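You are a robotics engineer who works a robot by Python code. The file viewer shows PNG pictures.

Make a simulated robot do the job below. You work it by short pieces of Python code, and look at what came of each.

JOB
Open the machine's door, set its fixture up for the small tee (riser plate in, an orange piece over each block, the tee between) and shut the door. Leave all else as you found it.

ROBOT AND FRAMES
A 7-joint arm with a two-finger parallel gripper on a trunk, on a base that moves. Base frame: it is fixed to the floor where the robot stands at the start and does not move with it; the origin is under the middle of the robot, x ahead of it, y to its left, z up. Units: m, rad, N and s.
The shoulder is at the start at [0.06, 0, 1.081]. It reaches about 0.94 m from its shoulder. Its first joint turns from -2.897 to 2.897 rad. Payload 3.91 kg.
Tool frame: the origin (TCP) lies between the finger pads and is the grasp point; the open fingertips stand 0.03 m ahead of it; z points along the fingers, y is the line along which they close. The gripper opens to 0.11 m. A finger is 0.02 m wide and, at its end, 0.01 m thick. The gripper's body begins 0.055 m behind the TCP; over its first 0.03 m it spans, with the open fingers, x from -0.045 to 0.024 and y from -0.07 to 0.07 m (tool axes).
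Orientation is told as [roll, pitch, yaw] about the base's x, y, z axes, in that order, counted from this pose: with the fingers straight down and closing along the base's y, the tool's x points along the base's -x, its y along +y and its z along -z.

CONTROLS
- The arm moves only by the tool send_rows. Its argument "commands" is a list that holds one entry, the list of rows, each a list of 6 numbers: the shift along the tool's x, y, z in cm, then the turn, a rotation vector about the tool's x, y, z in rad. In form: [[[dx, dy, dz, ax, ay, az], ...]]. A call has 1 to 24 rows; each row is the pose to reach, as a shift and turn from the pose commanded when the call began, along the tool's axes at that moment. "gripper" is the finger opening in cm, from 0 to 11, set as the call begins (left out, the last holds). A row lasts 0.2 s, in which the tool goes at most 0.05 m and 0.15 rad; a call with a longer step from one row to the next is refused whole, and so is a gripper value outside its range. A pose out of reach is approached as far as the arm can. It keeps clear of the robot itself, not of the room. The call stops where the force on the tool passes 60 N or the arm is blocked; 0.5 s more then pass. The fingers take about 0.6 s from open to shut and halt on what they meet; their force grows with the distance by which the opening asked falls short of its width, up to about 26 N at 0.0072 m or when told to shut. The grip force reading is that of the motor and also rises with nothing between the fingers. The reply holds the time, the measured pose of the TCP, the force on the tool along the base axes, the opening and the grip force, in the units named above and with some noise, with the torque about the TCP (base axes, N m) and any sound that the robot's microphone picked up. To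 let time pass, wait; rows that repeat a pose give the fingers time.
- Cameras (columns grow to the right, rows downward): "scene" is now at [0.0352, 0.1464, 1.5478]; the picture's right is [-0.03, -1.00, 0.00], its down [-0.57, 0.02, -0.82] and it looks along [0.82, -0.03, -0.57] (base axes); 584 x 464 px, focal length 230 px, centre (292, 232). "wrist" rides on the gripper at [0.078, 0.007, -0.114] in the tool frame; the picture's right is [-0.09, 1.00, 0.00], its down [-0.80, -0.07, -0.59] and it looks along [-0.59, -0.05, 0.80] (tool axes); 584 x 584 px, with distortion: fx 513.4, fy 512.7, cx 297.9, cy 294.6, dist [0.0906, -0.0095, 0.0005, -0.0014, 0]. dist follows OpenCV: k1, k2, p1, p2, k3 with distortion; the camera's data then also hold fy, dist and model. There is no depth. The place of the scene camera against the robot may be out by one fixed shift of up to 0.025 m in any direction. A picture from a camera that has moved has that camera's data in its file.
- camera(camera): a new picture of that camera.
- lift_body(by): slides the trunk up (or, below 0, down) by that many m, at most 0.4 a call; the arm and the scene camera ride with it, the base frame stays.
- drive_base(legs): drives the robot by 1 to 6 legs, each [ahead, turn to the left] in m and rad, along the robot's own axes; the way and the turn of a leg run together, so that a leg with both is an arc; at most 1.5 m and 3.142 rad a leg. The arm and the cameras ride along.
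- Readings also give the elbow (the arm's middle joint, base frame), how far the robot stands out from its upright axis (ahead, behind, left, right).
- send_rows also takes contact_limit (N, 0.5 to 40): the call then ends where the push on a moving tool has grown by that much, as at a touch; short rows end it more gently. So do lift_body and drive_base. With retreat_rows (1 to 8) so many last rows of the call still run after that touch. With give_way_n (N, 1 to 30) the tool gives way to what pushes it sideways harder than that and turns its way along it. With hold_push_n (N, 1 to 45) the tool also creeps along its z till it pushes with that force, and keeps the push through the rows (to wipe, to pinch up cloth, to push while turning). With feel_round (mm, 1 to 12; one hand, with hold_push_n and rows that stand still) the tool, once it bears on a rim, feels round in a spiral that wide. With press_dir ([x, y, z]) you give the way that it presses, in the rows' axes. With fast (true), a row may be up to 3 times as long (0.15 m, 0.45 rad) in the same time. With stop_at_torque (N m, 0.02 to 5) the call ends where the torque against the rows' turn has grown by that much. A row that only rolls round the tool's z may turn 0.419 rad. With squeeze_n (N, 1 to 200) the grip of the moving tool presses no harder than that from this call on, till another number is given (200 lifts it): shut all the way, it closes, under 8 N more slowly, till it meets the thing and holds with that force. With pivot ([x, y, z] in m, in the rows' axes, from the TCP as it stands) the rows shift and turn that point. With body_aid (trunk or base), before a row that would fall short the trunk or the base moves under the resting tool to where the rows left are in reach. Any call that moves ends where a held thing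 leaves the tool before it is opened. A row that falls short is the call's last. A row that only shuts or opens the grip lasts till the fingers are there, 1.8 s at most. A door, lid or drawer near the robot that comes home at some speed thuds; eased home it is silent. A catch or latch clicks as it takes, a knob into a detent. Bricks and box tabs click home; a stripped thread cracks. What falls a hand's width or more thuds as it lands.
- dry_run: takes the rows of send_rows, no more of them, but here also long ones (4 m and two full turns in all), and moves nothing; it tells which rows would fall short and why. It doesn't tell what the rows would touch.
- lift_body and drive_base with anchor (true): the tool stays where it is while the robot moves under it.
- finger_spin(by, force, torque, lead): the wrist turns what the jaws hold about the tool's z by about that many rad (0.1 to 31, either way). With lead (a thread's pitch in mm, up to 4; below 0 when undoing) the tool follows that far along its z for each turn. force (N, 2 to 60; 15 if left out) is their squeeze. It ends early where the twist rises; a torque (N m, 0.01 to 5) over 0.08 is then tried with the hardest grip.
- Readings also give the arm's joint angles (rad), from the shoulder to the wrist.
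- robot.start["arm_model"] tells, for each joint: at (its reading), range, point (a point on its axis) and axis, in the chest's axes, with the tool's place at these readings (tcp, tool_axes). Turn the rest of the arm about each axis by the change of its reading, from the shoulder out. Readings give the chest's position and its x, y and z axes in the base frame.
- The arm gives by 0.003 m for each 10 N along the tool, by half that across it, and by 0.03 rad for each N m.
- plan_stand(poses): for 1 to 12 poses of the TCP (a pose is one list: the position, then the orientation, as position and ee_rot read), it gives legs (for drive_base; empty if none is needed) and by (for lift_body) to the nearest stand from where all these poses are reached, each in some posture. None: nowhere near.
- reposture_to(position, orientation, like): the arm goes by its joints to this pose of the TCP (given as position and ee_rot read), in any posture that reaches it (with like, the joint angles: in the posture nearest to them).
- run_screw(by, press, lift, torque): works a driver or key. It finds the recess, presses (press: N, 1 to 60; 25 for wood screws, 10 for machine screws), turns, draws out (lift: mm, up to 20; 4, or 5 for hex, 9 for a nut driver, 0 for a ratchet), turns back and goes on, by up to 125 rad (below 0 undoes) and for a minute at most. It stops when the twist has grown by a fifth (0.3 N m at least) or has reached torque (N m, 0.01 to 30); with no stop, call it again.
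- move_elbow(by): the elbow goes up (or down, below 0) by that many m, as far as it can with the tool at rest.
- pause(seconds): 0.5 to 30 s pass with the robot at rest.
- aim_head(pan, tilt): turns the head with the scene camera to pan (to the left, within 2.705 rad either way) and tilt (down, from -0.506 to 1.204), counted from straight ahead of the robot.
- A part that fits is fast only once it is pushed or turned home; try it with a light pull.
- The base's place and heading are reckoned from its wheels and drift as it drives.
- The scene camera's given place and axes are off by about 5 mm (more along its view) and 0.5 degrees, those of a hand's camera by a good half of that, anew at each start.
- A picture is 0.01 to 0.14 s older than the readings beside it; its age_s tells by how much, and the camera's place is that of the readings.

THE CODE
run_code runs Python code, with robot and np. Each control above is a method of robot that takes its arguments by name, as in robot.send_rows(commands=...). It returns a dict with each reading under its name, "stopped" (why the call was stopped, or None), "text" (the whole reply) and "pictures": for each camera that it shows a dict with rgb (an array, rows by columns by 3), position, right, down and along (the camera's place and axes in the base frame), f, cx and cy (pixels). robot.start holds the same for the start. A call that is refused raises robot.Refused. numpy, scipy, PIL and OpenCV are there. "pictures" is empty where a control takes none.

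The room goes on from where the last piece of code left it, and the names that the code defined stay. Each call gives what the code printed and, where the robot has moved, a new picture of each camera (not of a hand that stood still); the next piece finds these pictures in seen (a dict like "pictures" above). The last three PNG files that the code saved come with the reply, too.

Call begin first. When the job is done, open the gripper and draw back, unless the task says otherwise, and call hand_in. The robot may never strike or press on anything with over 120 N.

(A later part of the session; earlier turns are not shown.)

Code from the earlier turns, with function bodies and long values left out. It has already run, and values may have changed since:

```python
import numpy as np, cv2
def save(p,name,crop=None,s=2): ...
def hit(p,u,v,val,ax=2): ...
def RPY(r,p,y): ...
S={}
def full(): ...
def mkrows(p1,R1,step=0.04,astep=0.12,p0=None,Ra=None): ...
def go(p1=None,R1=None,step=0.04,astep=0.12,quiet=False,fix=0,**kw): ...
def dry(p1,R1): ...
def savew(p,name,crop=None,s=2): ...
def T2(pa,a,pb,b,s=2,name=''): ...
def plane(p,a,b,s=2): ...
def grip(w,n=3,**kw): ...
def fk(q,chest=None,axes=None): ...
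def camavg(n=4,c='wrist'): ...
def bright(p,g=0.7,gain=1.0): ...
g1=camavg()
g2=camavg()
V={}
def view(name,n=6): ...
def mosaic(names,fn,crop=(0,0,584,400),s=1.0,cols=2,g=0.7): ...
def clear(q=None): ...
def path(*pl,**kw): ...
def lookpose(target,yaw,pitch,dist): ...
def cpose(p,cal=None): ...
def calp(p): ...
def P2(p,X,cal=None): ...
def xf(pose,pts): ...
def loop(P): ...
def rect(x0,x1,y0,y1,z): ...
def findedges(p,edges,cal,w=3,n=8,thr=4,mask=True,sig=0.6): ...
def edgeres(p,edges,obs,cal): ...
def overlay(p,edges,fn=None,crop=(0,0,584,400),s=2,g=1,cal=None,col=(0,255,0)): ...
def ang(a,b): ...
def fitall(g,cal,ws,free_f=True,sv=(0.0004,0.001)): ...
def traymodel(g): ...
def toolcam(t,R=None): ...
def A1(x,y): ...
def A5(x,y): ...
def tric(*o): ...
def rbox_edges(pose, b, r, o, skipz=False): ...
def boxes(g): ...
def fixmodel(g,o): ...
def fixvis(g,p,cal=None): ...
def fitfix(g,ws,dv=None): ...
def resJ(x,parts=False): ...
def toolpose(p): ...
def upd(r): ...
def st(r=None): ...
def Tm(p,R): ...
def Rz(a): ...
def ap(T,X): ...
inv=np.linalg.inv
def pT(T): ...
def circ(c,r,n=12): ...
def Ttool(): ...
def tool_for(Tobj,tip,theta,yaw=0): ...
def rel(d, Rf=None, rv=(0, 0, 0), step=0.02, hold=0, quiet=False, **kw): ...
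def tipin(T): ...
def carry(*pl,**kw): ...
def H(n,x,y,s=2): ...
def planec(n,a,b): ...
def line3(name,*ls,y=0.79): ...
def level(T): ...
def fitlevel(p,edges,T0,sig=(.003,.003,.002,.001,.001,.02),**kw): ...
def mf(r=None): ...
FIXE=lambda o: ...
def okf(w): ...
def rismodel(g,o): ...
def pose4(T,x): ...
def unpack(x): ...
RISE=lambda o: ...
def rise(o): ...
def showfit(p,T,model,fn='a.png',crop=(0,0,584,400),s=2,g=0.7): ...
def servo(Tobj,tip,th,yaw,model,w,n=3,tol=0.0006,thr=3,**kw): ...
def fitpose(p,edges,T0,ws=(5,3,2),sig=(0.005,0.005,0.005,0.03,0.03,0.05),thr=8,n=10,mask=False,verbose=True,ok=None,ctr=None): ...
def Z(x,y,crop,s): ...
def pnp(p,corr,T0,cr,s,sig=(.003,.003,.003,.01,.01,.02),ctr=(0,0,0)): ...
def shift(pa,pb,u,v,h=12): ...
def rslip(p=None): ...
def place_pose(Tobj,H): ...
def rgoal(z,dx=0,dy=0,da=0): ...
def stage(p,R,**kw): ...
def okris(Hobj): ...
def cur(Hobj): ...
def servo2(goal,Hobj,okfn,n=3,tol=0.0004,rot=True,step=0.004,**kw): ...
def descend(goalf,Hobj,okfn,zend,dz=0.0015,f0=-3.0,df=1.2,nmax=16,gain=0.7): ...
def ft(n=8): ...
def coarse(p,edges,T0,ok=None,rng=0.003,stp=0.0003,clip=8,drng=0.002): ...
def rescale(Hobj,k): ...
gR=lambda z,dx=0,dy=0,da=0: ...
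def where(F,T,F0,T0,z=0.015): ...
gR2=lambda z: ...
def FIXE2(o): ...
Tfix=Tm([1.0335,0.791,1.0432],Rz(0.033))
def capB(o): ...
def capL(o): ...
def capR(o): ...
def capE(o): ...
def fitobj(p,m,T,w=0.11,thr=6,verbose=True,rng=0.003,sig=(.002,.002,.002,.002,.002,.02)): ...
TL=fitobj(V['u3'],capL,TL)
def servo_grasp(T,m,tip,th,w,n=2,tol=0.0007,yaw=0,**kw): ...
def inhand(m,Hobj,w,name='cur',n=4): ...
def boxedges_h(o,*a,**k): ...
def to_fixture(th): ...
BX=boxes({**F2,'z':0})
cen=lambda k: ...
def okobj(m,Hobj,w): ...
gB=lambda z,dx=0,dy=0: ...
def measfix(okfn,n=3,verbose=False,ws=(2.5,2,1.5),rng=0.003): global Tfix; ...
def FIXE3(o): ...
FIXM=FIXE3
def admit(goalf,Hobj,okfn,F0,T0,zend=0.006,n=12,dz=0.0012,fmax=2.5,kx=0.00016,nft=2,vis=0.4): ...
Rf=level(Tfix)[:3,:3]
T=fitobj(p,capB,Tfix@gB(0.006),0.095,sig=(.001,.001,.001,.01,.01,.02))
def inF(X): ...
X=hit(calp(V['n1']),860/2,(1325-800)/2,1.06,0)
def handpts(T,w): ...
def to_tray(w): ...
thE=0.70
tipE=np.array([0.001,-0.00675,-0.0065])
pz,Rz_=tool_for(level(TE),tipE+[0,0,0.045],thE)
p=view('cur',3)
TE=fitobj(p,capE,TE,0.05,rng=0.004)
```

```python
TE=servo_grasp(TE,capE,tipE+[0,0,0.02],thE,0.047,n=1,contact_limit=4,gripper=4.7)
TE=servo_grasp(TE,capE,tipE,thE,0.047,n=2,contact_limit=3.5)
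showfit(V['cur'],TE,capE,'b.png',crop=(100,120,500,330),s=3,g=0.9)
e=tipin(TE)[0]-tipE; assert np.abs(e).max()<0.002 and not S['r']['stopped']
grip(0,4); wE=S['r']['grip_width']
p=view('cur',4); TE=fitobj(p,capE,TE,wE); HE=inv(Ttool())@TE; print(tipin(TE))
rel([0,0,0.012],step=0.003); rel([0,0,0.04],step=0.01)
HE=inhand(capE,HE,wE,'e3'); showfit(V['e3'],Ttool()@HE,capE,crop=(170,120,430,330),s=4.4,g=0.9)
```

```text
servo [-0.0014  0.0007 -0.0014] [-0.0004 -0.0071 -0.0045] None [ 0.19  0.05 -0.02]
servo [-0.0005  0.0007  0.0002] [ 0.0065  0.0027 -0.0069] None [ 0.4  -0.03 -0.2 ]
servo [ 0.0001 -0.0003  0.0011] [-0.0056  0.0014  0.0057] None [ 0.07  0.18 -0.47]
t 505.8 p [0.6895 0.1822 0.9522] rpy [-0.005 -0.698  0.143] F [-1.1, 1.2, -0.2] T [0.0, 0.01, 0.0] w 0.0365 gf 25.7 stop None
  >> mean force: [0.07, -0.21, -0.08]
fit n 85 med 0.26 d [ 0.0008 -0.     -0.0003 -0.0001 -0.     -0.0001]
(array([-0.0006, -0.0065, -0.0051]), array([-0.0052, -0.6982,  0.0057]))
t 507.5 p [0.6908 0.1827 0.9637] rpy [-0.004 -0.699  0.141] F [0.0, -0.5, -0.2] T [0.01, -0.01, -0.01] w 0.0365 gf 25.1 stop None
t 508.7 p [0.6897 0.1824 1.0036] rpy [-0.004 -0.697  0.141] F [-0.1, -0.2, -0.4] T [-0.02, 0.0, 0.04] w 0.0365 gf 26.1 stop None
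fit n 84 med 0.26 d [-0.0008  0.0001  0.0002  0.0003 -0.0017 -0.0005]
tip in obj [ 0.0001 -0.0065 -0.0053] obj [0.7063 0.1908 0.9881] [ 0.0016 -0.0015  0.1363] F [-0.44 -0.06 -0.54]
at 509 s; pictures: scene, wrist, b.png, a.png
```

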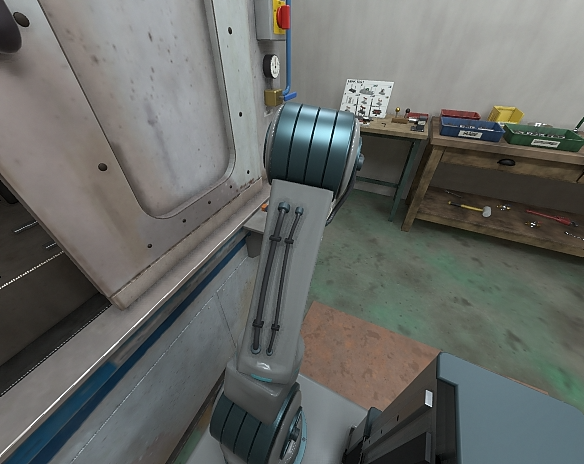

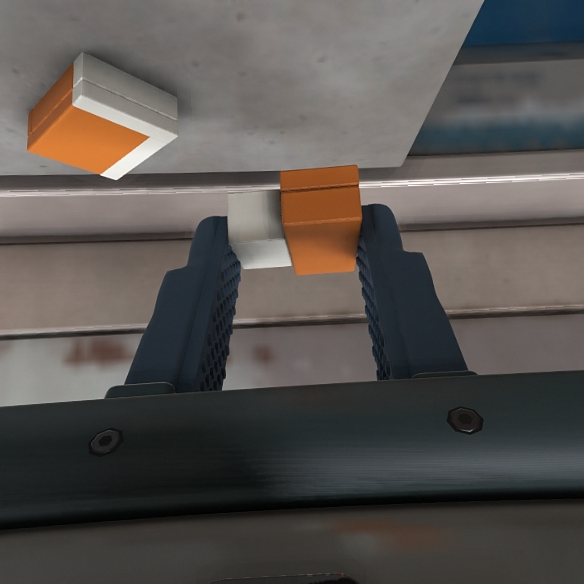

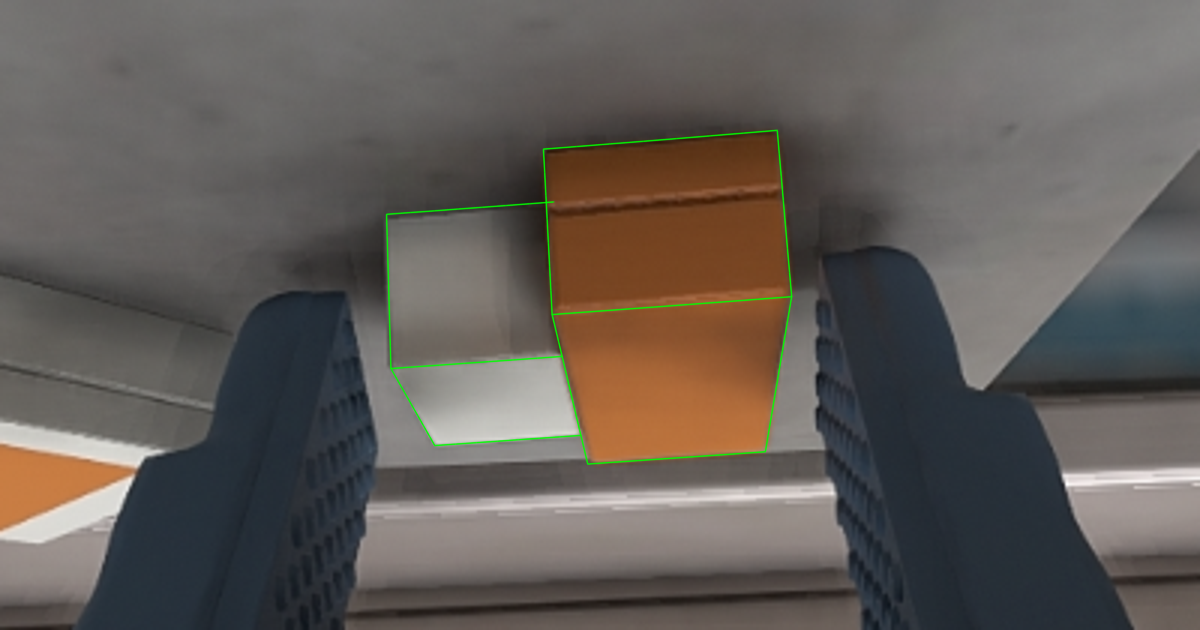

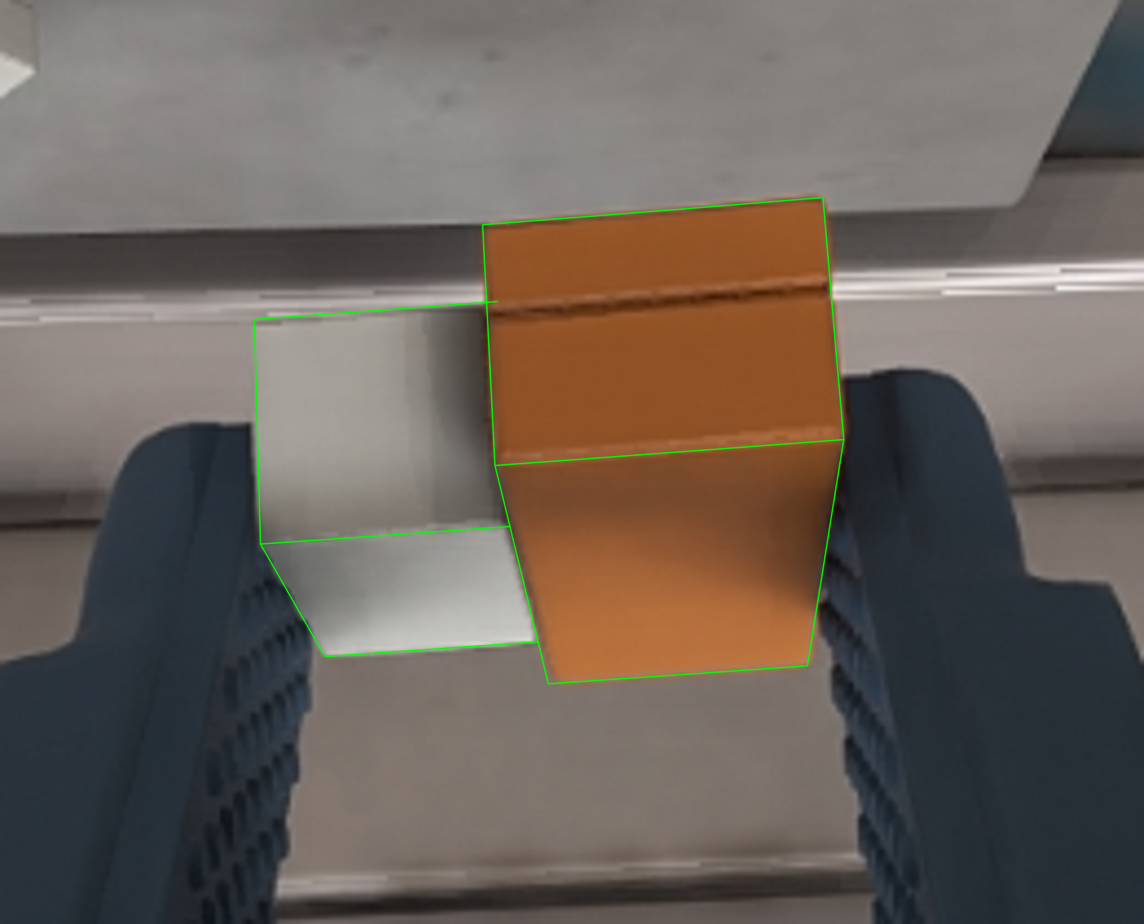

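```python
carry(([0.65,0.2,1.08],RPY(0,-0.4,-0.1)))
to_fixture(thE)
r=upd(robot.move_elbow(by=0.06)); full()
HE=inhand(capE,HE,wE,'e4')
TBf=gB(0.0056,0.0005,0.0002)
def with_caps(caps):
    # fixture edges, with covered blocks replaced by the placed pieces
    def m(o):
        E=[]
        for A,B in FIXE3(o):
            c=(A+B)/2
            if c[2]>0 and any(BX[k][0]-0.002<c[0]<BX[k][1]+0.002 and BX[k][2]-0.002<c[1]<BX[k][3]+0.002 for k in caps): continue
            E.append((A,B))
        for k,(mm,T) in caps.items(): E+=list(ap(T,np.array(mm(ap(inv(T),o)),float)))
        return E
    return m
CAPS={'B':(capB,TBf)}; FIXM=with_caps(CAPS)
HEk=rescale(HE,0.996); okE=okobj(capE,HE,wE)
gE=lambda z,dx=0,dy=0: Tm([cen('E')[0]+0.0003+dx,cen('E')[1]+0.0003+dy,z+0.016],np.eye(3))
path(place_pose(level(Tfix)@gE(0.05,-0.09,-0.01),HEk),step=0.02)
p=measfix(okE,3,True,rng=0.005); print(pT(Tfix))
path(place_pose(level(Tfix)@gE(0.029,-0.03),HEk),place_pose(level(Tfix)@gE(0.026),HEk),step=0.01,contact_limit=4)
p=measfix(okE,4,True); print(pT(Tfix),pT(inv(gE(0))@cur(HEk))); showfit(p,[Tfix,Ttool()@HE],[FIXM,capE],g=0.6)
```

```text
[0.6501 0.1997 1.0818] [ 0.001 -0.404 -0.096] q [1.457, 0.209, 0.185, 1.634, 0.367, 1.171, -1.311] el [0.4681, 0.5398, 1.325] F [-0.5, 0.5, -0.2] w 0.0365 {'door': 0.158, 'handle': 0.225, 'pad': 0.586, 'brk': 0.557}
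[0.6403 0.3316 1.0984] [-0.005 -0.296 -0.499] q [1.363, -0.166, 0.206, 1.986, 0.237, 1.093, -0.747] el [0.4503, 0.6847, 1.3423] F [-0.1, 0.0, 0.3] w 0.0365 {'door': 0.157, 'handle': 0.194, 'pad': 0.562, 'brk': 0.528}
[0.6931 0.5484 1.1232] [ 0.002 -0.247 -0.508] q [1.278, -0.588, 0.492, 2.143, 0.36, 1.302, -0.379] el [0.4152, 0.8348, 1.2943] F [-0.2, 0.0, -0.2] w 0.0365 {'door': 0.102, 'handle': 0.088, 'pad': 0.427, 'brk': 0.404}
[0.7382 0.7711 1.1489] [ 0.001 -0.302 -0.205] q [1.168, -0.852, 0.777, 1.986, 0.648, 1.506, -0.243] el [0.3692, 0.9163, 1.23] F [-0.4, 0.0, -0.6] w 0.0365 {'door': 0.126, 'handle': 0.172, 'pad': 0.337, 'brk': 0.335}
[0.8996 0.7913 1.1388] [ 0.003 -0.703  0.037] q [1.342, -0.691, 1.112, 1.929, 0.92, 0.925, -0.492] el [0.4322, 0.8874, 1.2663] F [0.2, 0.4, -0.3] w 0.0365 {'door': 0.094, 'handle': 0.173, 'pad': 0.208, 'brk': 0.232}
q [1.068, -0.393, 1.131, 1.929, 0.436, 0.702, -0.115] elbow [0.4176, 0.782, 1.3192] base [0.3933, 0.6536, -0.002] trunk [-0.406, 0.204] chest [0.3887, 0.6548, 0.964] out [0.538, 0.255, 0.258, 0.258]
fit n 84 med 0.36 d [-0.0006  0.      0.0004  0.0006 -0.0036 -0.0001]
tip in obj [ 0.0007 -0.0065 -0.0057] obj [0.9164 0.7961 1.1256] [ 0.0041 -0.008   0.035 ] F [ 0.    0.01 -0.22]
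[1.0119 0.8308 1.1233] [-0.011 -0.697  0.046] q [1.817, -0.466, 1.836, 1.604, 0.506, 0.726, -0.094] el [0.5316, 0.8206, 1.2956] F [-0.1, 0.5, 0.0] w 0.0365 {'door': 0.128, 'handle': 0.212, 'pad': 0.104, 'brk': 0.155}
fit n 183 med 0.35 d [-0.0016  0.0001  0.0007  0.0017  0.001   0.0013]
[1.032  0.7897 1.0421] [0.0017 0.001  0.0343]
[1.0711 0.847  1.1025] [-0.009 -0.688  0.045] q [2.056, -0.613, 1.991, 1.417, 0.628, 0.778, -0.127] el [0.5868, 0.8412, 1.2619] F [-0.4, -0.5, -0.9] w 0.0365 {'door': 0.147, 'handle': 0.233, 'pad': 0.069, 'brk': 0.118}
[1.099  0.8414 1.0963] [ 0.    -0.697  0.037] q [2.161, -0.667, 2.044, 1.323, 0.681, 0.798, -0.148] el [0.6143, 0.8407, 1.2508] F [-0.1, -0.3, 0.1] w 0.0365 {'door': 0.145, 'handle': 0.231, 'pad': 0.049, 'brk': 0.101}
fit n 160 med 0.36 d [ 0.0004  0.     -0.0004  0.0014  0.0012  0.0005]
[1.0316 0.7896 1.0405] [0.0014 0.0012 0.0335] [-0.0007 -0.0027  0.0252] [ 0.0025 -0.0043 -0.0013]
at 530 s; pictures: scene, wrist, a.png
```

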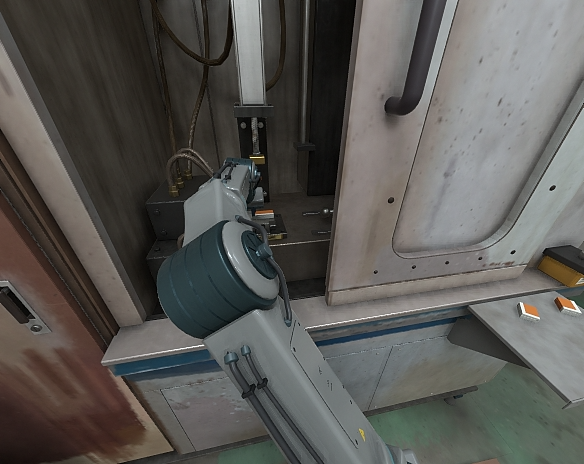

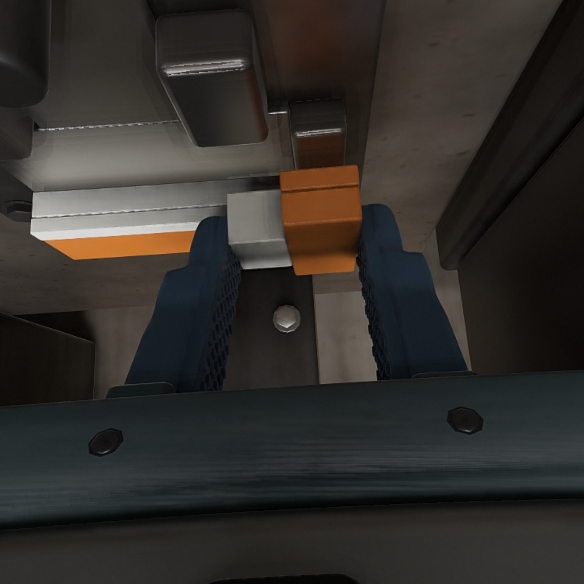

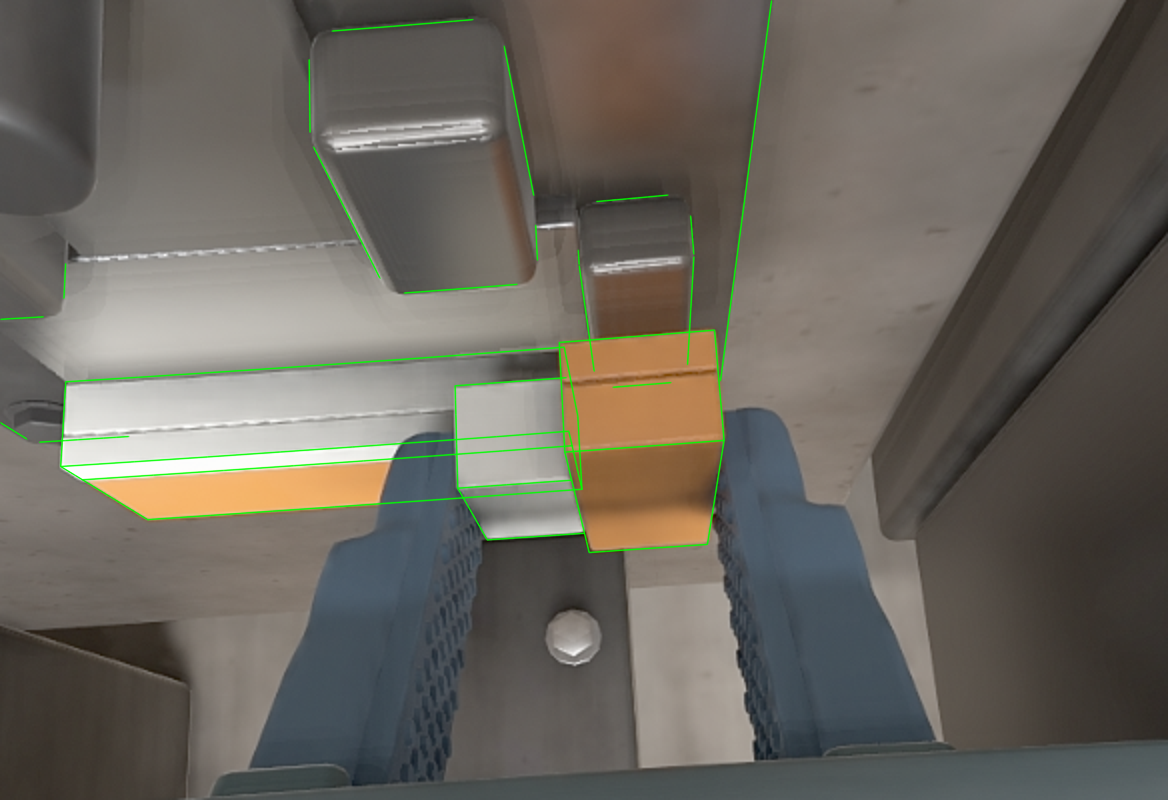

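```python
servo2(gE(0.0245),HEk,okE,n=2,tol=0.0006,contact_limit=3)
servo2(gE(0.016),HEk,okE,n=2,tol=0.0005,contact_limit=3)
F0_,T0_=ft(6); print(F0_,T0_)
def admit(goalf,Hobj,okfn,F0,T0,zend=0.006,n=12,dz=0.0012,fmax=2.5,kx=0.00016,nft=2,vis=0.4,zvis=0.016):
    for k in range(n):
        F,T=ft(nft); Rf=level(Tfix)[:3,:3]; dF=Rf.T@(F-F0); dT=Rf.T@(T-T0)
        measfix(okfn,2,rng=0.002); c=inv(goalf(0))@cur(Hobj)
        print(k,pT(c),'dF',np.round(dF,2),'dT',np.round(dT,2))
        if c[2,3]<zend+0.0012 and dF[2]>fmax*0.8: print('down'); return True
        if k==n-1: break
        lat=np.where(np.abs(dF[:2])>0.4,dF[:2],0)*kx
        if c[2,3]>zvis and np.linalg.norm(dF)<0.6: lat=-vis*np.clip(c[:2,3],-0.001,0.001)
        d=np.r_[lat,-dz if dF[2]<fmax else (0 if dF[2]<1.8*fmax else dz/2)]
        if np.linalg.norm(d)<1e-5: print('stuck'); return False
        rel(d,Rf=Rf,quiet=True)
admit(gE,HEk,okE,F0_,T0_,n=13,zvis=0.0135)
showfit(V['cur'],[Tfix,Ttool()@HE],[FIXM,capE],g=0.6)
```

```text
servo err [-0.0001  0.0001  0.0002] [ 0.004   0.0038 -0.0013] F [ 0.11 -0.03 -0.36] None
servo err [-0.0002  0.0007 -0.0001] [-0.0051 -0.0039 -0.001 ] F [ 0.37  0.   -0.36] None
servo err [ 0.0008 -0.0003 -0.0003] [ 0.0043  0.0031 -0.0011] F [ 0.07  0.   -0.5 ] None
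[-0.1667 -0.0183 -0.2917] [0.0067 0.0033 0.0033]
0 [ 0.0008 -0.0002  0.0156] [ 0.0042  0.0033 -0.0007] dF [ 0.44 -0.2  -0.1 ] dT [ 0.   -0.   -0.03]
1 [0.0012 0.0009 0.0143] [ 0.0039  0.0044 -0.0009] dF [ 0.04 -0.21  0.07] dT [-0.03  0.02  0.  ]
2 [0.0003 0.0002 0.0133] [ 0.0059  0.0022 -0.0015] dF [ 0.06 -0.18  0.02] dT [ 0.02  0.01 -0.  ]
3 [0.0005 0.0004 0.0121] [ 0.0043  0.0059 -0.0019] dF [-0.18  0.18  0.04] dT [-0.01  0.01  0.  ]
4 [0.0009 0.0005 0.0112] [ 0.0066  0.0032 -0.0026] dF [ 1.05 -0.11  1.11] dT [-0.01 -0.08 -0.04]
5 [0.0003 0.0007 0.0107] [ 0.0066 -0.0055 -0.0006] dF [ 3.36 -0.28  4.4 ] dT [ 0.01 -0.22 -0.04]
6 [0.0007 0.0006 0.0106] [ 0.0061 -0.0007 -0.0013] dF [ 1.08 -0.22  3.05] dT [-0.   -0.12  0.  ]
7 [0.0008 0.0006 0.009 ] [ 0.0035  0.0033 -0.0015] dF [ 1.37 -0.39  2.32] dT [ 0.02 -0.1  -0.  ]
8 [ 0.0009 -0.0001  0.0077] [ 0.0031  0.0022 -0.0008] dF [ 0.31 -0.03  0.53] dT [ 0.01 -0.01  0.03]
9 [ 0.0006 -0.0001  0.0077] [0.0054 0.002  0.001 ] dF [0.7  1.38 0.54] dT [ 0.04 -0.02 -0.04]
10 [ 0.0008 -0.0002  0.0065] [ 0.0045 -0.0002 -0.0019] dF [3.3  1.93 1.33] dT [ 0.05 -0.12 -0.04]
11 [ 0.0015 -0.0001  0.0056] [ 0.0047  0.0024 -0.0002] dF [-0.4   0.61  1.94] dT [ 0.02 -0.03 -0.01]
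12 [ 0.0015 -0.0001  0.0055] [ 0.0048 -0.0006 -0.0009] dF [0.32 0.36 2.84] dT [ 0.   -0.14  0.01]
down
at 562 s; pictures: scene, wrist, a.png
```

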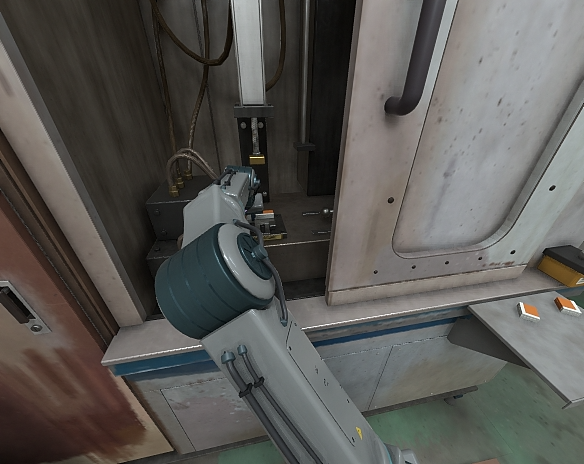

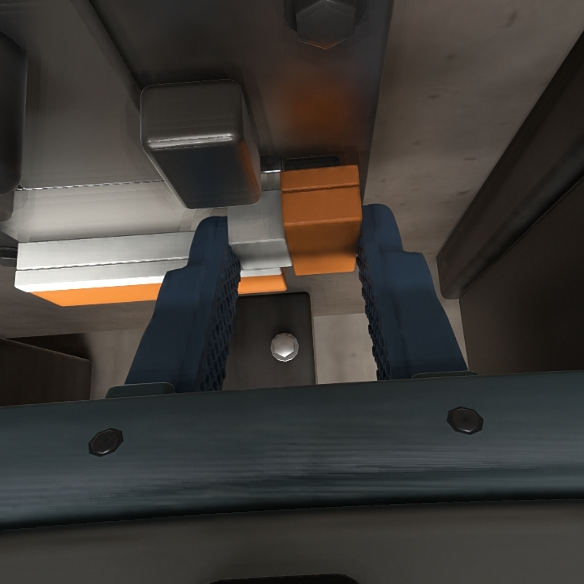

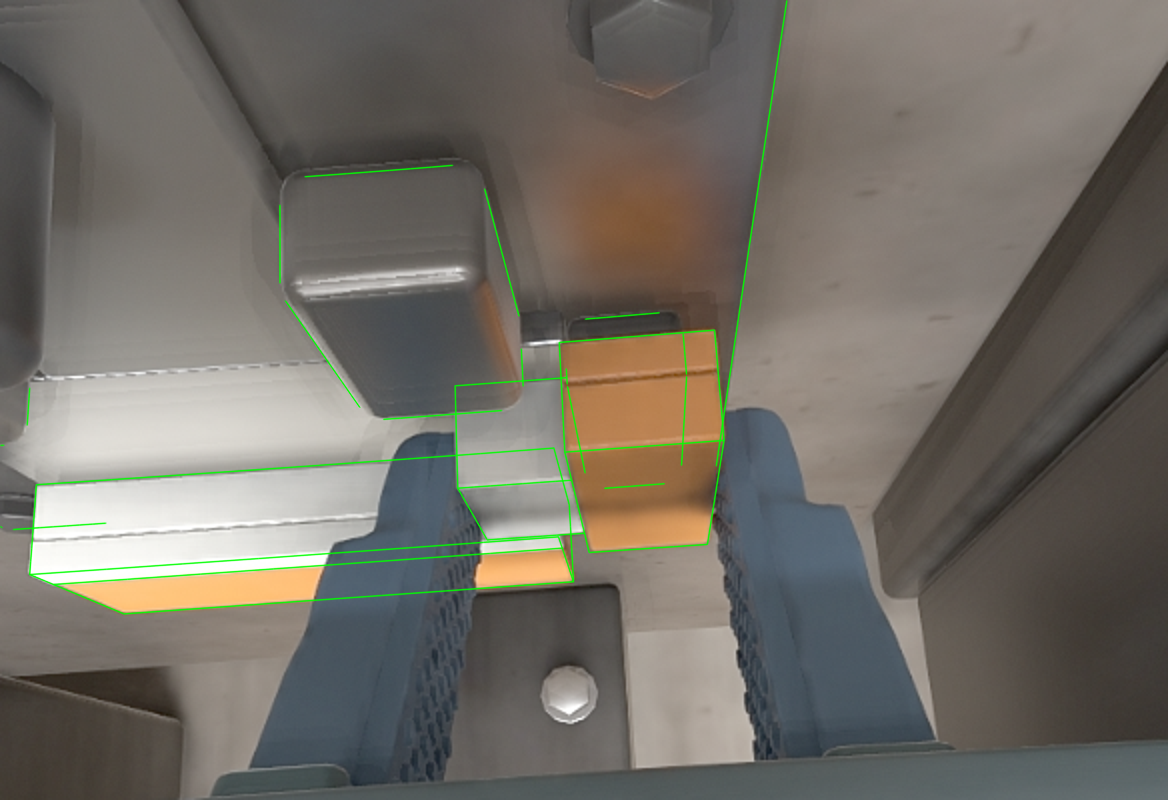

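```python
Rf=level(Tfix)[:3,:3]
def probe(goalf,Hobj,okfn,F0,T0,d,n=2):
    rel(d,Rf=Rf,quiet=True); F,T=ft(n); measfix(okfn,2,rng=0.002); dF=Rf.T@(F-F0); print(pT(inv(goalf(0))@cur(Hobj)),'dF',np.round(dF,2),'dT',np.round(Rf.T@(T-T0),2)); return dF
probe(gE,HEk,okE,F0_,T0_,[0,0,0.0025])
for k in range(4):
    dF=probe(gE,HEk,okE,F0_,T0_,[0.0004,0.0002,0])
    if dF[0]<-0.7: break
```

```text
[0.0015 0.0003 0.0064] [ 0.0036  0.0037 -0.001 ] dF [ 0.17 -0.23 -0.15] dT [ 0.01  0.02 -0.02]
[0.0016 0.0007 0.0064] [ 0.0024  0.0041 -0.0024] dF [-0.7  -1.58  0.1 ] dT [-0.05  0.01 -0.07]
[0.0015 0.0007 0.0064] [ 0.002   0.0046 -0.0025] dF [-0.67 -2.76  0.14] dT [-0.08  0.03 -0.07]
[0.0016 0.0007 0.0062] [ 0.0025  0.0056 -0.002 ] dF [-2.9  -2.37  1.67] dT [-0.08  0.1  -0.06]
at 570 s; pictures: scene, wrist
```

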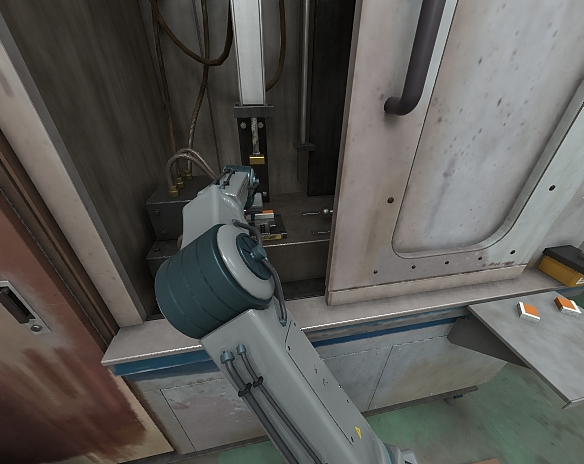

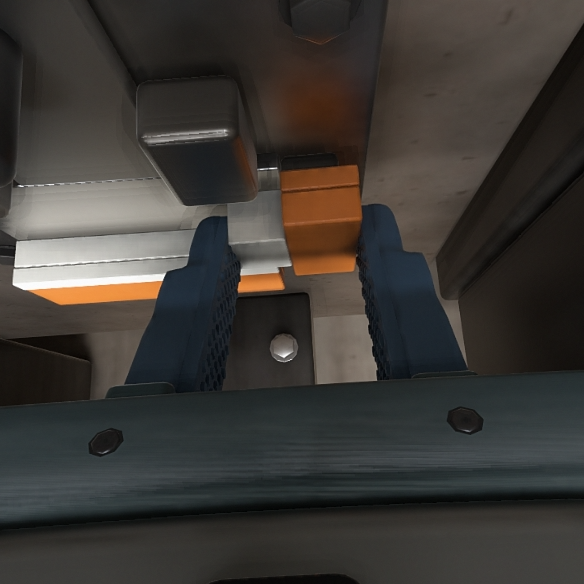

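```python
dF=probe(gE,HEk,okE,F0_,T0_,[-0.0005,-0.0004,0])
for k in range(4):
    dF=probe(gE,HEk,okE,F0_,T0_,[0,0,-0.0007])
    if dF[2]>2: break
grip(4.3,4)
rel([0,0,0.022],Rf=Rf,step=0.003,contact_limit=4)
rel([-0.03,0,0.016],Rf=Rf,step=0.01)
path(([1.0,0.80,1.15],RPY(0,-0.35,0.033)),gripper=9)
TEf=gE(0.0057,0.0001,0.0003)
CAPS['E']=(capE,TEf); FIXM=with_caps(CAPS)
p=measfix(okf(0.09),4,True); T=fitobj(p,capE,Tfix@TEf,0.09,sig=(.001,.001,.001,.01,.01,.02)); print(pT(inv(gE(0))@inv(Tfix)@T)); T2_=fitobj(p,capB,Tfix@TBf,0.09,sig=(.001,.001,.001,.01,.01,.02)); print(pT(inv(gB(0))@inv(Tfix)@T2_))
save(bright(p,0.6),'a.png',(130,60,500,360),3)
```

```text
[0.0015 0.0008 0.0062] [ 0.0015  0.0042 -0.0023] dF [-0.83 -2.81  0.12] dT [-0.09  0.02 -0.06]
[0.0016 0.0007 0.0056] [ 0.0013  0.0014 -0.0025] dF [-0.43 -2.64  1.16] dT [-0.07 -0.02 -0.06]
[0.0016 0.0007 0.0056] [ 0.0013  0.0013 -0.0022] dF [-0.53 -2.99  1.09] dT [-0.07 -0.04 -0.03]
[0.0016 0.0007 0.0056] [ 0.0031  0.0015 -0.0018] dF [-2.58 -2.71  3.5 ] dT [-0.06 -0.03 -0.07]
t 580.2 p [1.1009 0.845  1.0799] rpy [-0.004 -0.687  0.037] F [-0.9, -0.8, 0.4] T [0.04, -0.03, -0.01] w 0.0426 gf 0.1 stop None
  >> mean force: [0.08, -0.22, -0.17]
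t 582.2 p [1.1035 0.8459 1.0982] rpy [-0.002 -0.688  0.037] F [0.0, -1.0, -0.1] T [0.03, 0.0, 0.0] w 0.0426 gf 0.1 stop None
t 583.4 p [1.0725 0.8456 1.1158] rpy [ 0.    -0.687  0.036] F [-0.1, -0.6, 0.2] T [-0.01, 0.04, -0.01] w 0.0426 gf 0.0 stop None
[1.0024 0.797  1.1506] [-0.001 -0.352  0.035] q [2.108, -0.529, 1.929, 1.288, 0.538, 1.292, -0.133] el [0.5831, 0.8151, 1.2818] F [0.5, 0.8, -0.1] w 0.0895 {'door': 0.101, 'handle': 0.174, 'pad': 0.077, 'brk': 0.088}
fit n 377 med 0.35 d [ 0.0005 -0.0001 -0.0003 -0.0007 -0.      0.    ]
fit n 120 med 0.41 d [ 0.0004 -0.0002 -0.0003  0.0036 -0.0046  0.0125]
[0.0021 0.0004 0.0042] [ 0.0043 -0.0046  0.0124]
fit n 71 med 0.19 d [ 0.      0.     -0.0004  0.0002 -0.0001 -0.0006]
[0.0007 0.0002 0.0055] [ 0.0009 -0.0001 -0.0006]
at 585 s; pictures: scene, wrist, a.png
```

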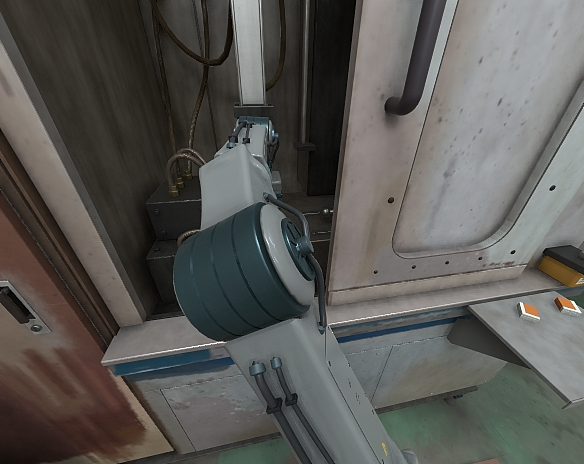

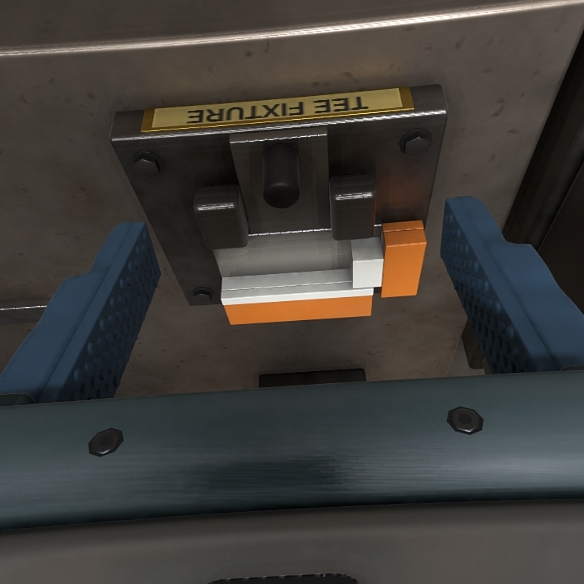

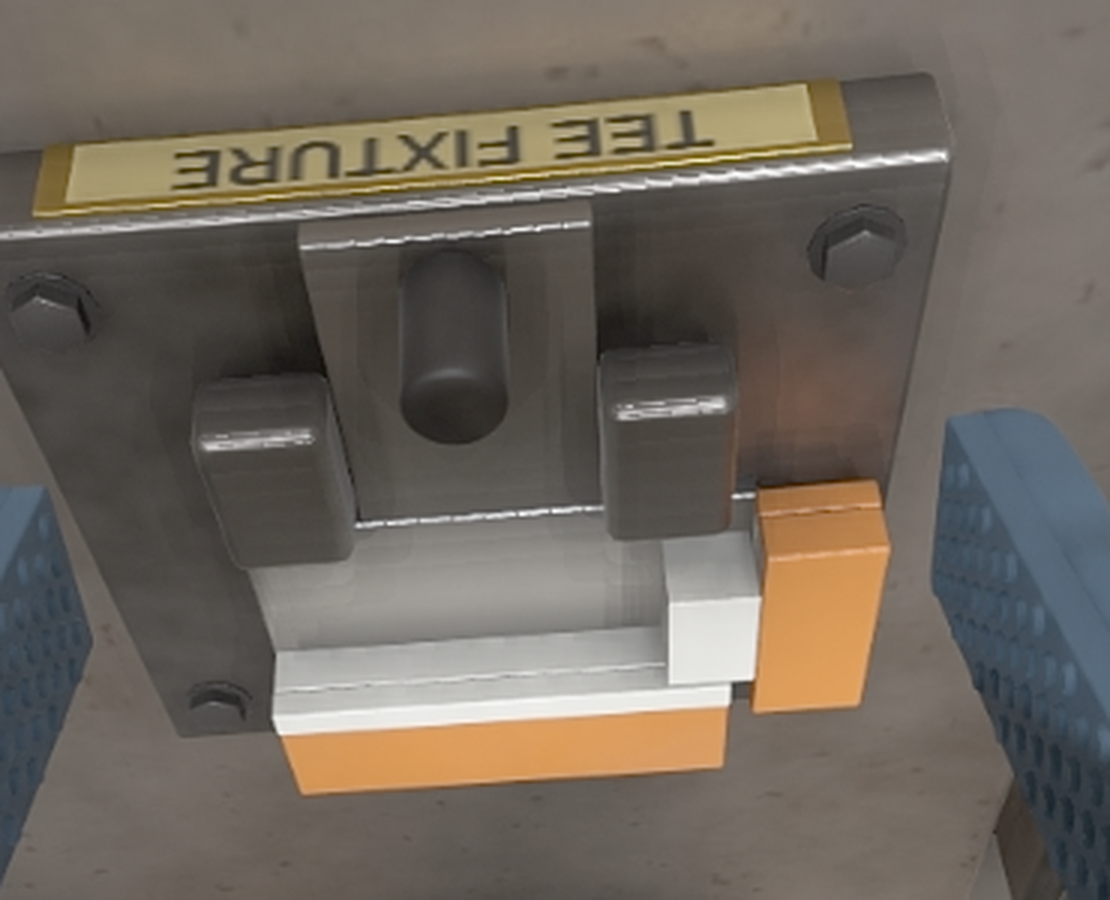

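```python
CAPS['E']=(capE,gE(0.0056,0.0009,0.0004)); FIXM=with_caps(CAPS)
to_tray(4.8)
def pick(T,m,tip,th,yaw,wopen,name):
    T=level(T); pz,Rz_=tool_for(T,tip+[0,0,0.045],th,yaw)
    path((pz+[0,0,0.03],Rz_),(pz,Rz_),gripper=wopen*100)
    p=view('cur',2); T=fitobj(p,m,T,wopen,rng=0.005); print(pT(T))
    T=servo_grasp(T,m,tip+[0,0,0.018],th,wopen,n=1,yaw=yaw,contact_limit=4)
    T=servo_grasp(T,m,tip,th,wopen,n=2,yaw=yaw,contact_limit=3.5)
    showfit(V['cur'],T,m,'b.png',crop=(120,120,480,340),s=3,g=0.9)
    e=tipin(T)[0]-tip; assert np.abs(e).max()<0.0022
    grip(0,4); w=S['r']['grip_width']
    p=view('cur',3); T=fitobj(p,m,T,w); Hh=inv(Ttool())@T; print(tipin(T))
    rel([0,0,0.010],step=0.003,quiet=True); rel([0,0,0.02],step=0.01)
    return Hh,w,T
HL,wL,TL=pick(TL,capL,np.array([0.002,-0.0021,-0.009]),0.15,np.pi,0.048,'L')
```

```text
[0.877  0.7987 1.1583] [ 0.006 -0.503 -0.006] q [1.1, -0.356, 1.178, 1.778, 0.318, 1.004, 0.037] el [0.4283, 0.7765, 1.3214] F [0.0, 0.2, -1.0] w 0.0476 {'door': 0.104, 'handle': 0.167, 'pad': 0.212, 'brk': 0.222}
[0.7422 0.7738 1.1584] [-0.003 -0.253 -0.202] q [0.414, -0.408, 0.609, 1.925, 0.14, 1.321, 0.363] el [0.3478, 0.7238, 1.321] F [0.4, 0.5, -0.3] w 0.0476 {'door': 0.12, 'handle': 0.163, 'pad': 0.327, 'brk': 0.322}
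[0.6903 0.5464 1.1208] [-0.001 -0.195 -0.492] q [0.431, -0.442, 0.016, 2.122, -0.009, 1.267, 0.075] el [0.3321, 0.7073, 1.3205] F [1.0, -0.2, -0.6] w 0.0476 {'door': 0.1, 'handle': 0.08, 'pad': 0.427, 'brk': 0.399}
[0.6402 0.3296 1.1014] [-0.001 -0.245 -0.408] q [0.483, -0.159, -0.56, 1.941, 0.066, 1.138, -0.661] el [0.4167, 0.6499, 1.341] F [-0.4, 0.2, 0.2] w 0.0476 {'door': 0.153, 'handle': 0.207, 'pad': 0.593, 'brk': 0.557}
[0.7322 0.1228 1.0314] [ 0.001 -0.148 -0.714] q [0.724, 0.592, -0.623, 1.265, 0.429, 1.267, -0.637] el [0.6107, 0.4801, 1.2594] F [-0.4, -0.9, 0.9] w 0.0476 {'door': 0.053, 'handle': 0.138, 'pad': 0.486, 'brk': 0.459}
[0.7299 0.1203 0.9993] [ 0.002 -0.153 -0.713] q [0.73, 0.607, -0.607, 1.332, 0.443, 1.187, -0.663] el [0.6148, 0.4779, 1.2545] F [0.4, -0.5, 0.6] w 0.0476 {'door': 0.056, 'handle': 0.14, 'pad': 0.485, 'brk': 0.459}
fit n 90 med 0.17 d [ 0.0005 -0.0001  0.0003 -0.      0.0004 -0.0018]
[0.7335 0.1152 0.9371] [-0.      0.0004  2.4212]
servo [-0.0013  0.0009 -0.0023] [ 0.0013 -0.0008 -0.0003] None [-0.03 -0.15  0.2 ]
servo [ 0.0006 -0.0007 -0.0002] [ 0.0007 -0.0036 -0.0008] None [-0.42 -0.08  0.58]
servo [ 0.0002  0.0007 -0.0001] [-0.0037  0.0099 -6.2827] None [-0.04 -0.33 -0.09]
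t 602.5 p [0.7303 0.1209 0.9546] rpy [-0.003 -0.14  -0.721] F [0.7, 0.2, -0.4] T [-0.01, -0.01, -0.03] w 0.0335 gf 25.9 stop None
  >> mean force: [0.02, 0.0, 0.09]
fit n 69 med 0.24 d [0.0002 0.0001 0.0002 0.     0.0004 0.001 ]
(array([ 0.0023, -0.0022, -0.0096]), array([-0.0033, -0.14  ,  3.1407]))
t 605.2 p [0.7308 0.1197 0.9846] rpy [-0.004 -0.141 -0.72 ] F [0.1, -1.3, -1.2] T [0.01, 0.0, 0.02] w 0.0335 gf 25.5 stop None
at 605 s; pictures: scene, wrist, b.png
```

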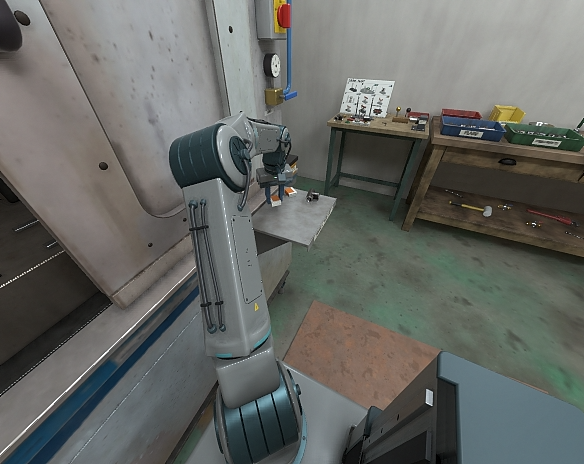

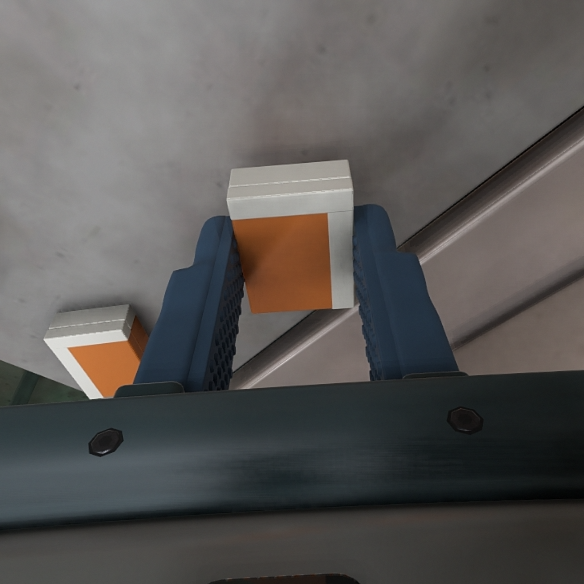

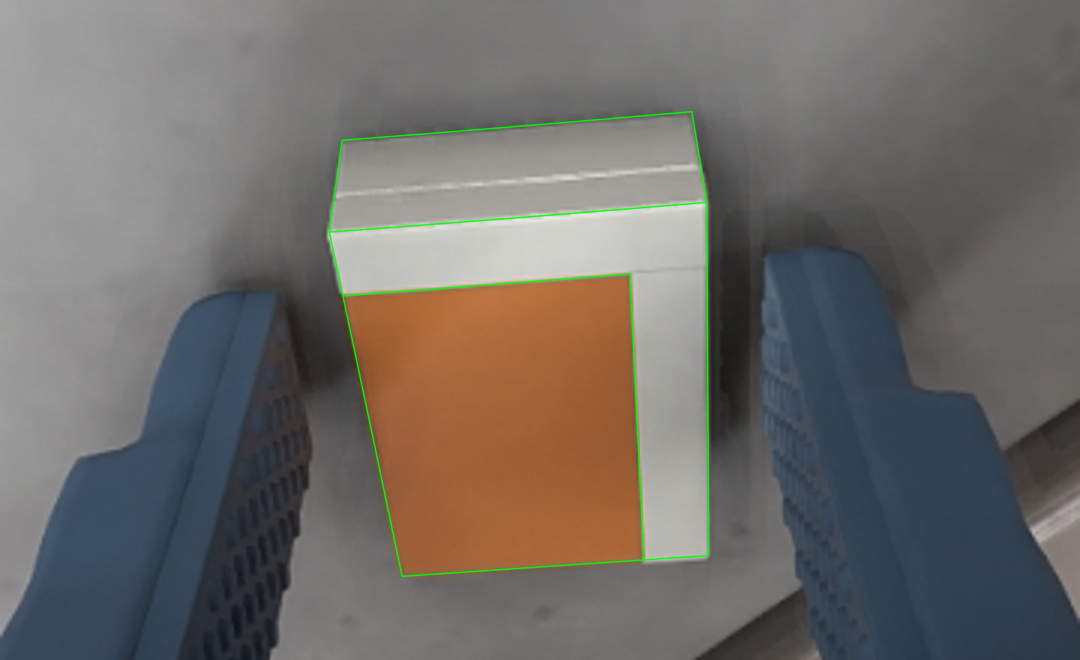

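```python
def setdown(Hh,T0,xy,da,wopen,zt=0.9367):
    a0=np.arctan2(T0[1,0],T0[0,0])
    path(place_pose(Tm([xy[0],xy[1],zt+0.04],Rz(a0+da*0.3)),Hh),place_pose(Tm([xy[0],xy[1],zt+0.04],Rz(a0+da)),Hh),step=0.025,astep=0.1)
    Tg=Tm([xy[0],xy[1],zt+0.006],Rz(a0+da)); path(place_pose(Tg,Hh),step=0.01)
    rel([0,0,-0.014],step=0.001,contact_limit=3)
    for k in range(5):
        r=rel([0,0,-0.0008],hold=3,quiet=True)
        if mf()[2]>0.4: break
    T=Ttool()@Hh; print('set',pT(T),mf()); assert abs(T[2,3]-zt)<0.003
    grip(wopen*100,3); rel([0,0,0.06],step=0.012,quiet=True); return level(T)
TL=setdown(HL,TL,(0.645,0.16),-2.55,0.046)
path(([0.635,0.17,1.04],RPY(0,-0.2,-1.7)))
thC=0.44
HL,wL,TL=pick(TL,capL,np.array([-0.001,-0.0021,-0.008]),thC,0,0.046,'L')
HL=inhand(capL,HL,wL,'l1'); showfit(V['l1'],Ttool()@HL,capL,crop=(170,120,430,330),s=4.4,g=0.9)
```

```text
[0.6478 0.1685 0.9947] [ 0.001 -0.14  -1.49 ] q [0.527, 0.454, -0.86, 1.665, 0.368, 1.051, 0.012] el [0.5969, 0.5349, 1.2909] F [0.1, 0.2, -1.2] w 0.0335 {'door': 0.127, 'handle': 0.119, 'pad': 0.473, 'brk': 0.442}
[0.652  0.1548 0.9924] [ 0.001 -0.145  3.013] q [0.422, 0.81, -1.255, 1.442, 0.623, 1.438, 1.604] el [0.692, 0.5039, 1.2151] F [0.0, 0.2, -0.1] w 0.0335 {'door': 0.049, 'handle': 0.122, 'pad': 0.406, 'brk': 0.392}
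[0.6502 0.1558 0.9612] [-0.005 -0.138  3.011] q [0.426, 0.834, -1.225, 1.501, 0.651, 1.372, 1.59] el [0.698, 0.4973, 1.2043] F [0.4, 0.5, 0.1] w 0.0335 {'door': 0.046, 'handle': 0.128, 'pad': 0.403, 'brk': 0.392}
t 614.8 p [0.6502 0.1561 0.9558] rpy [-0.006 -0.137  3.012] F [0.0, -0.6, -1.2] T [-0.03, -0.02, -0.04] w 0.0335 gf 26.0 stop stopped in row 9: the force on the tool changed by as much as was asked; the commanded pose now lies on the row's line, as far along as the tool got
set [0.6451 0.1616 0.9378] [ 0.0009 -0.0028 -0.1293] [ 0.25 -0.11  0.48]
t 617.6 p [0.6512 0.1579 0.9547] rpy [-0.004 -0.137  3.012] F [-0.1, -0.4, 1.2] T [-0.01, -0.04, -0.03] w 0.0464 gf 0.3 stop None
  >> mean force: [0.22, -0.04, 0.11]
[0.6334 0.1721 1.0399] [ 0.001 -0.194 -1.699] q [0.429, 0.407, -0.981, 1.63, 0.302, 1.105, 0.243] el [0.5892, 0.5555, 1.3007] F [0.3, -0.9, -0.1] w 0.0464 {'door': 0.133, 'handle': 0.121, 'pad': 0.472, 'brk': 0.44}
[0.6297 0.1603 1.0291] [-0.007 -0.439 -0.129] q [0.965, 0.346, -0.524, 1.649, 0.658, 1.154, -1.587] el [0.5264, 0.5114, 1.3081] F [0.2, -0.1, -0.1] w 0.0464 {'door': 0.181, 'handle': 0.181, 'pad': 0.55, 'brk': 0.516}
[0.6316 0.1616 0.9972] [ 0.006 -0.442 -0.129] q [0.979, 0.375, -0.503, 1.702, 0.695, 1.101, -1.642] el [0.5285, 0.5019, 1.2996] F [0.7, 1.1, -0.6] w 0.0464 {'door': 0.179, 'handle': 0.18, 'pad': 0.549, 'brk': 0.517}
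fit n 90 med 0.14 d [-0.0004 -0.0001  0.0003  0.0001  0.0002 -0.0006]
[0.6444 0.1594 0.9367] [ 0.0001  0.0002 -0.1298]
servo [0.0009 0.0003 0.0018] [ 0.      0.0037 -0.0046] None [ 0.14  0.13 -0.16]
servo [-0.0009 -0.0005 -0.0004] [ 0.0014  0.0052 -0.0044] None [-0.07  0.19  0.02]
servo [ 0.     -0.     -0.0005] [-0.0027 -0.0085  0.006 ] None [0.04 0.14 0.06]
t 633.2 p [0.6325 0.1607 0.9545] rpy [-0.002 -0.448 -0.125] F [0.5, -0.2, 1.4] T [0.01, -0.01, 0.01] w 0.0335 gf 25.3 stop None
  >> mean force: [0.03, -0.1, -0.18]
fit n 60 med 0.13 d [-0.      0.0001 -0.0001 -0.      0.0001  0.0013]
(array([-0.001 , -0.0019, -0.0087]), array([-0.0021, -0.4479,  0.0051]))
t 635.8 p [0.6317 0.1606 0.9841] rpy [-0.001 -0.447 -0.126] F [0.6, -0.2, -0.1] T [0.02, 0.01, -0.01] w 0.0335 gf 26.5 stop None
fit n 60 med 0.14 d [-0.0002  0.      0.0001  0.0004  0.     -0.0006]
tip in obj [-0.0008 -0.002  -0.0088] obj [0.6446 0.1603 0.9685] [ 0.0013  0.0003 -0.1321] F [-0.14  0.08 -0.12]
at 636 s; pictures: scene, wrist, b.png, a.png
```

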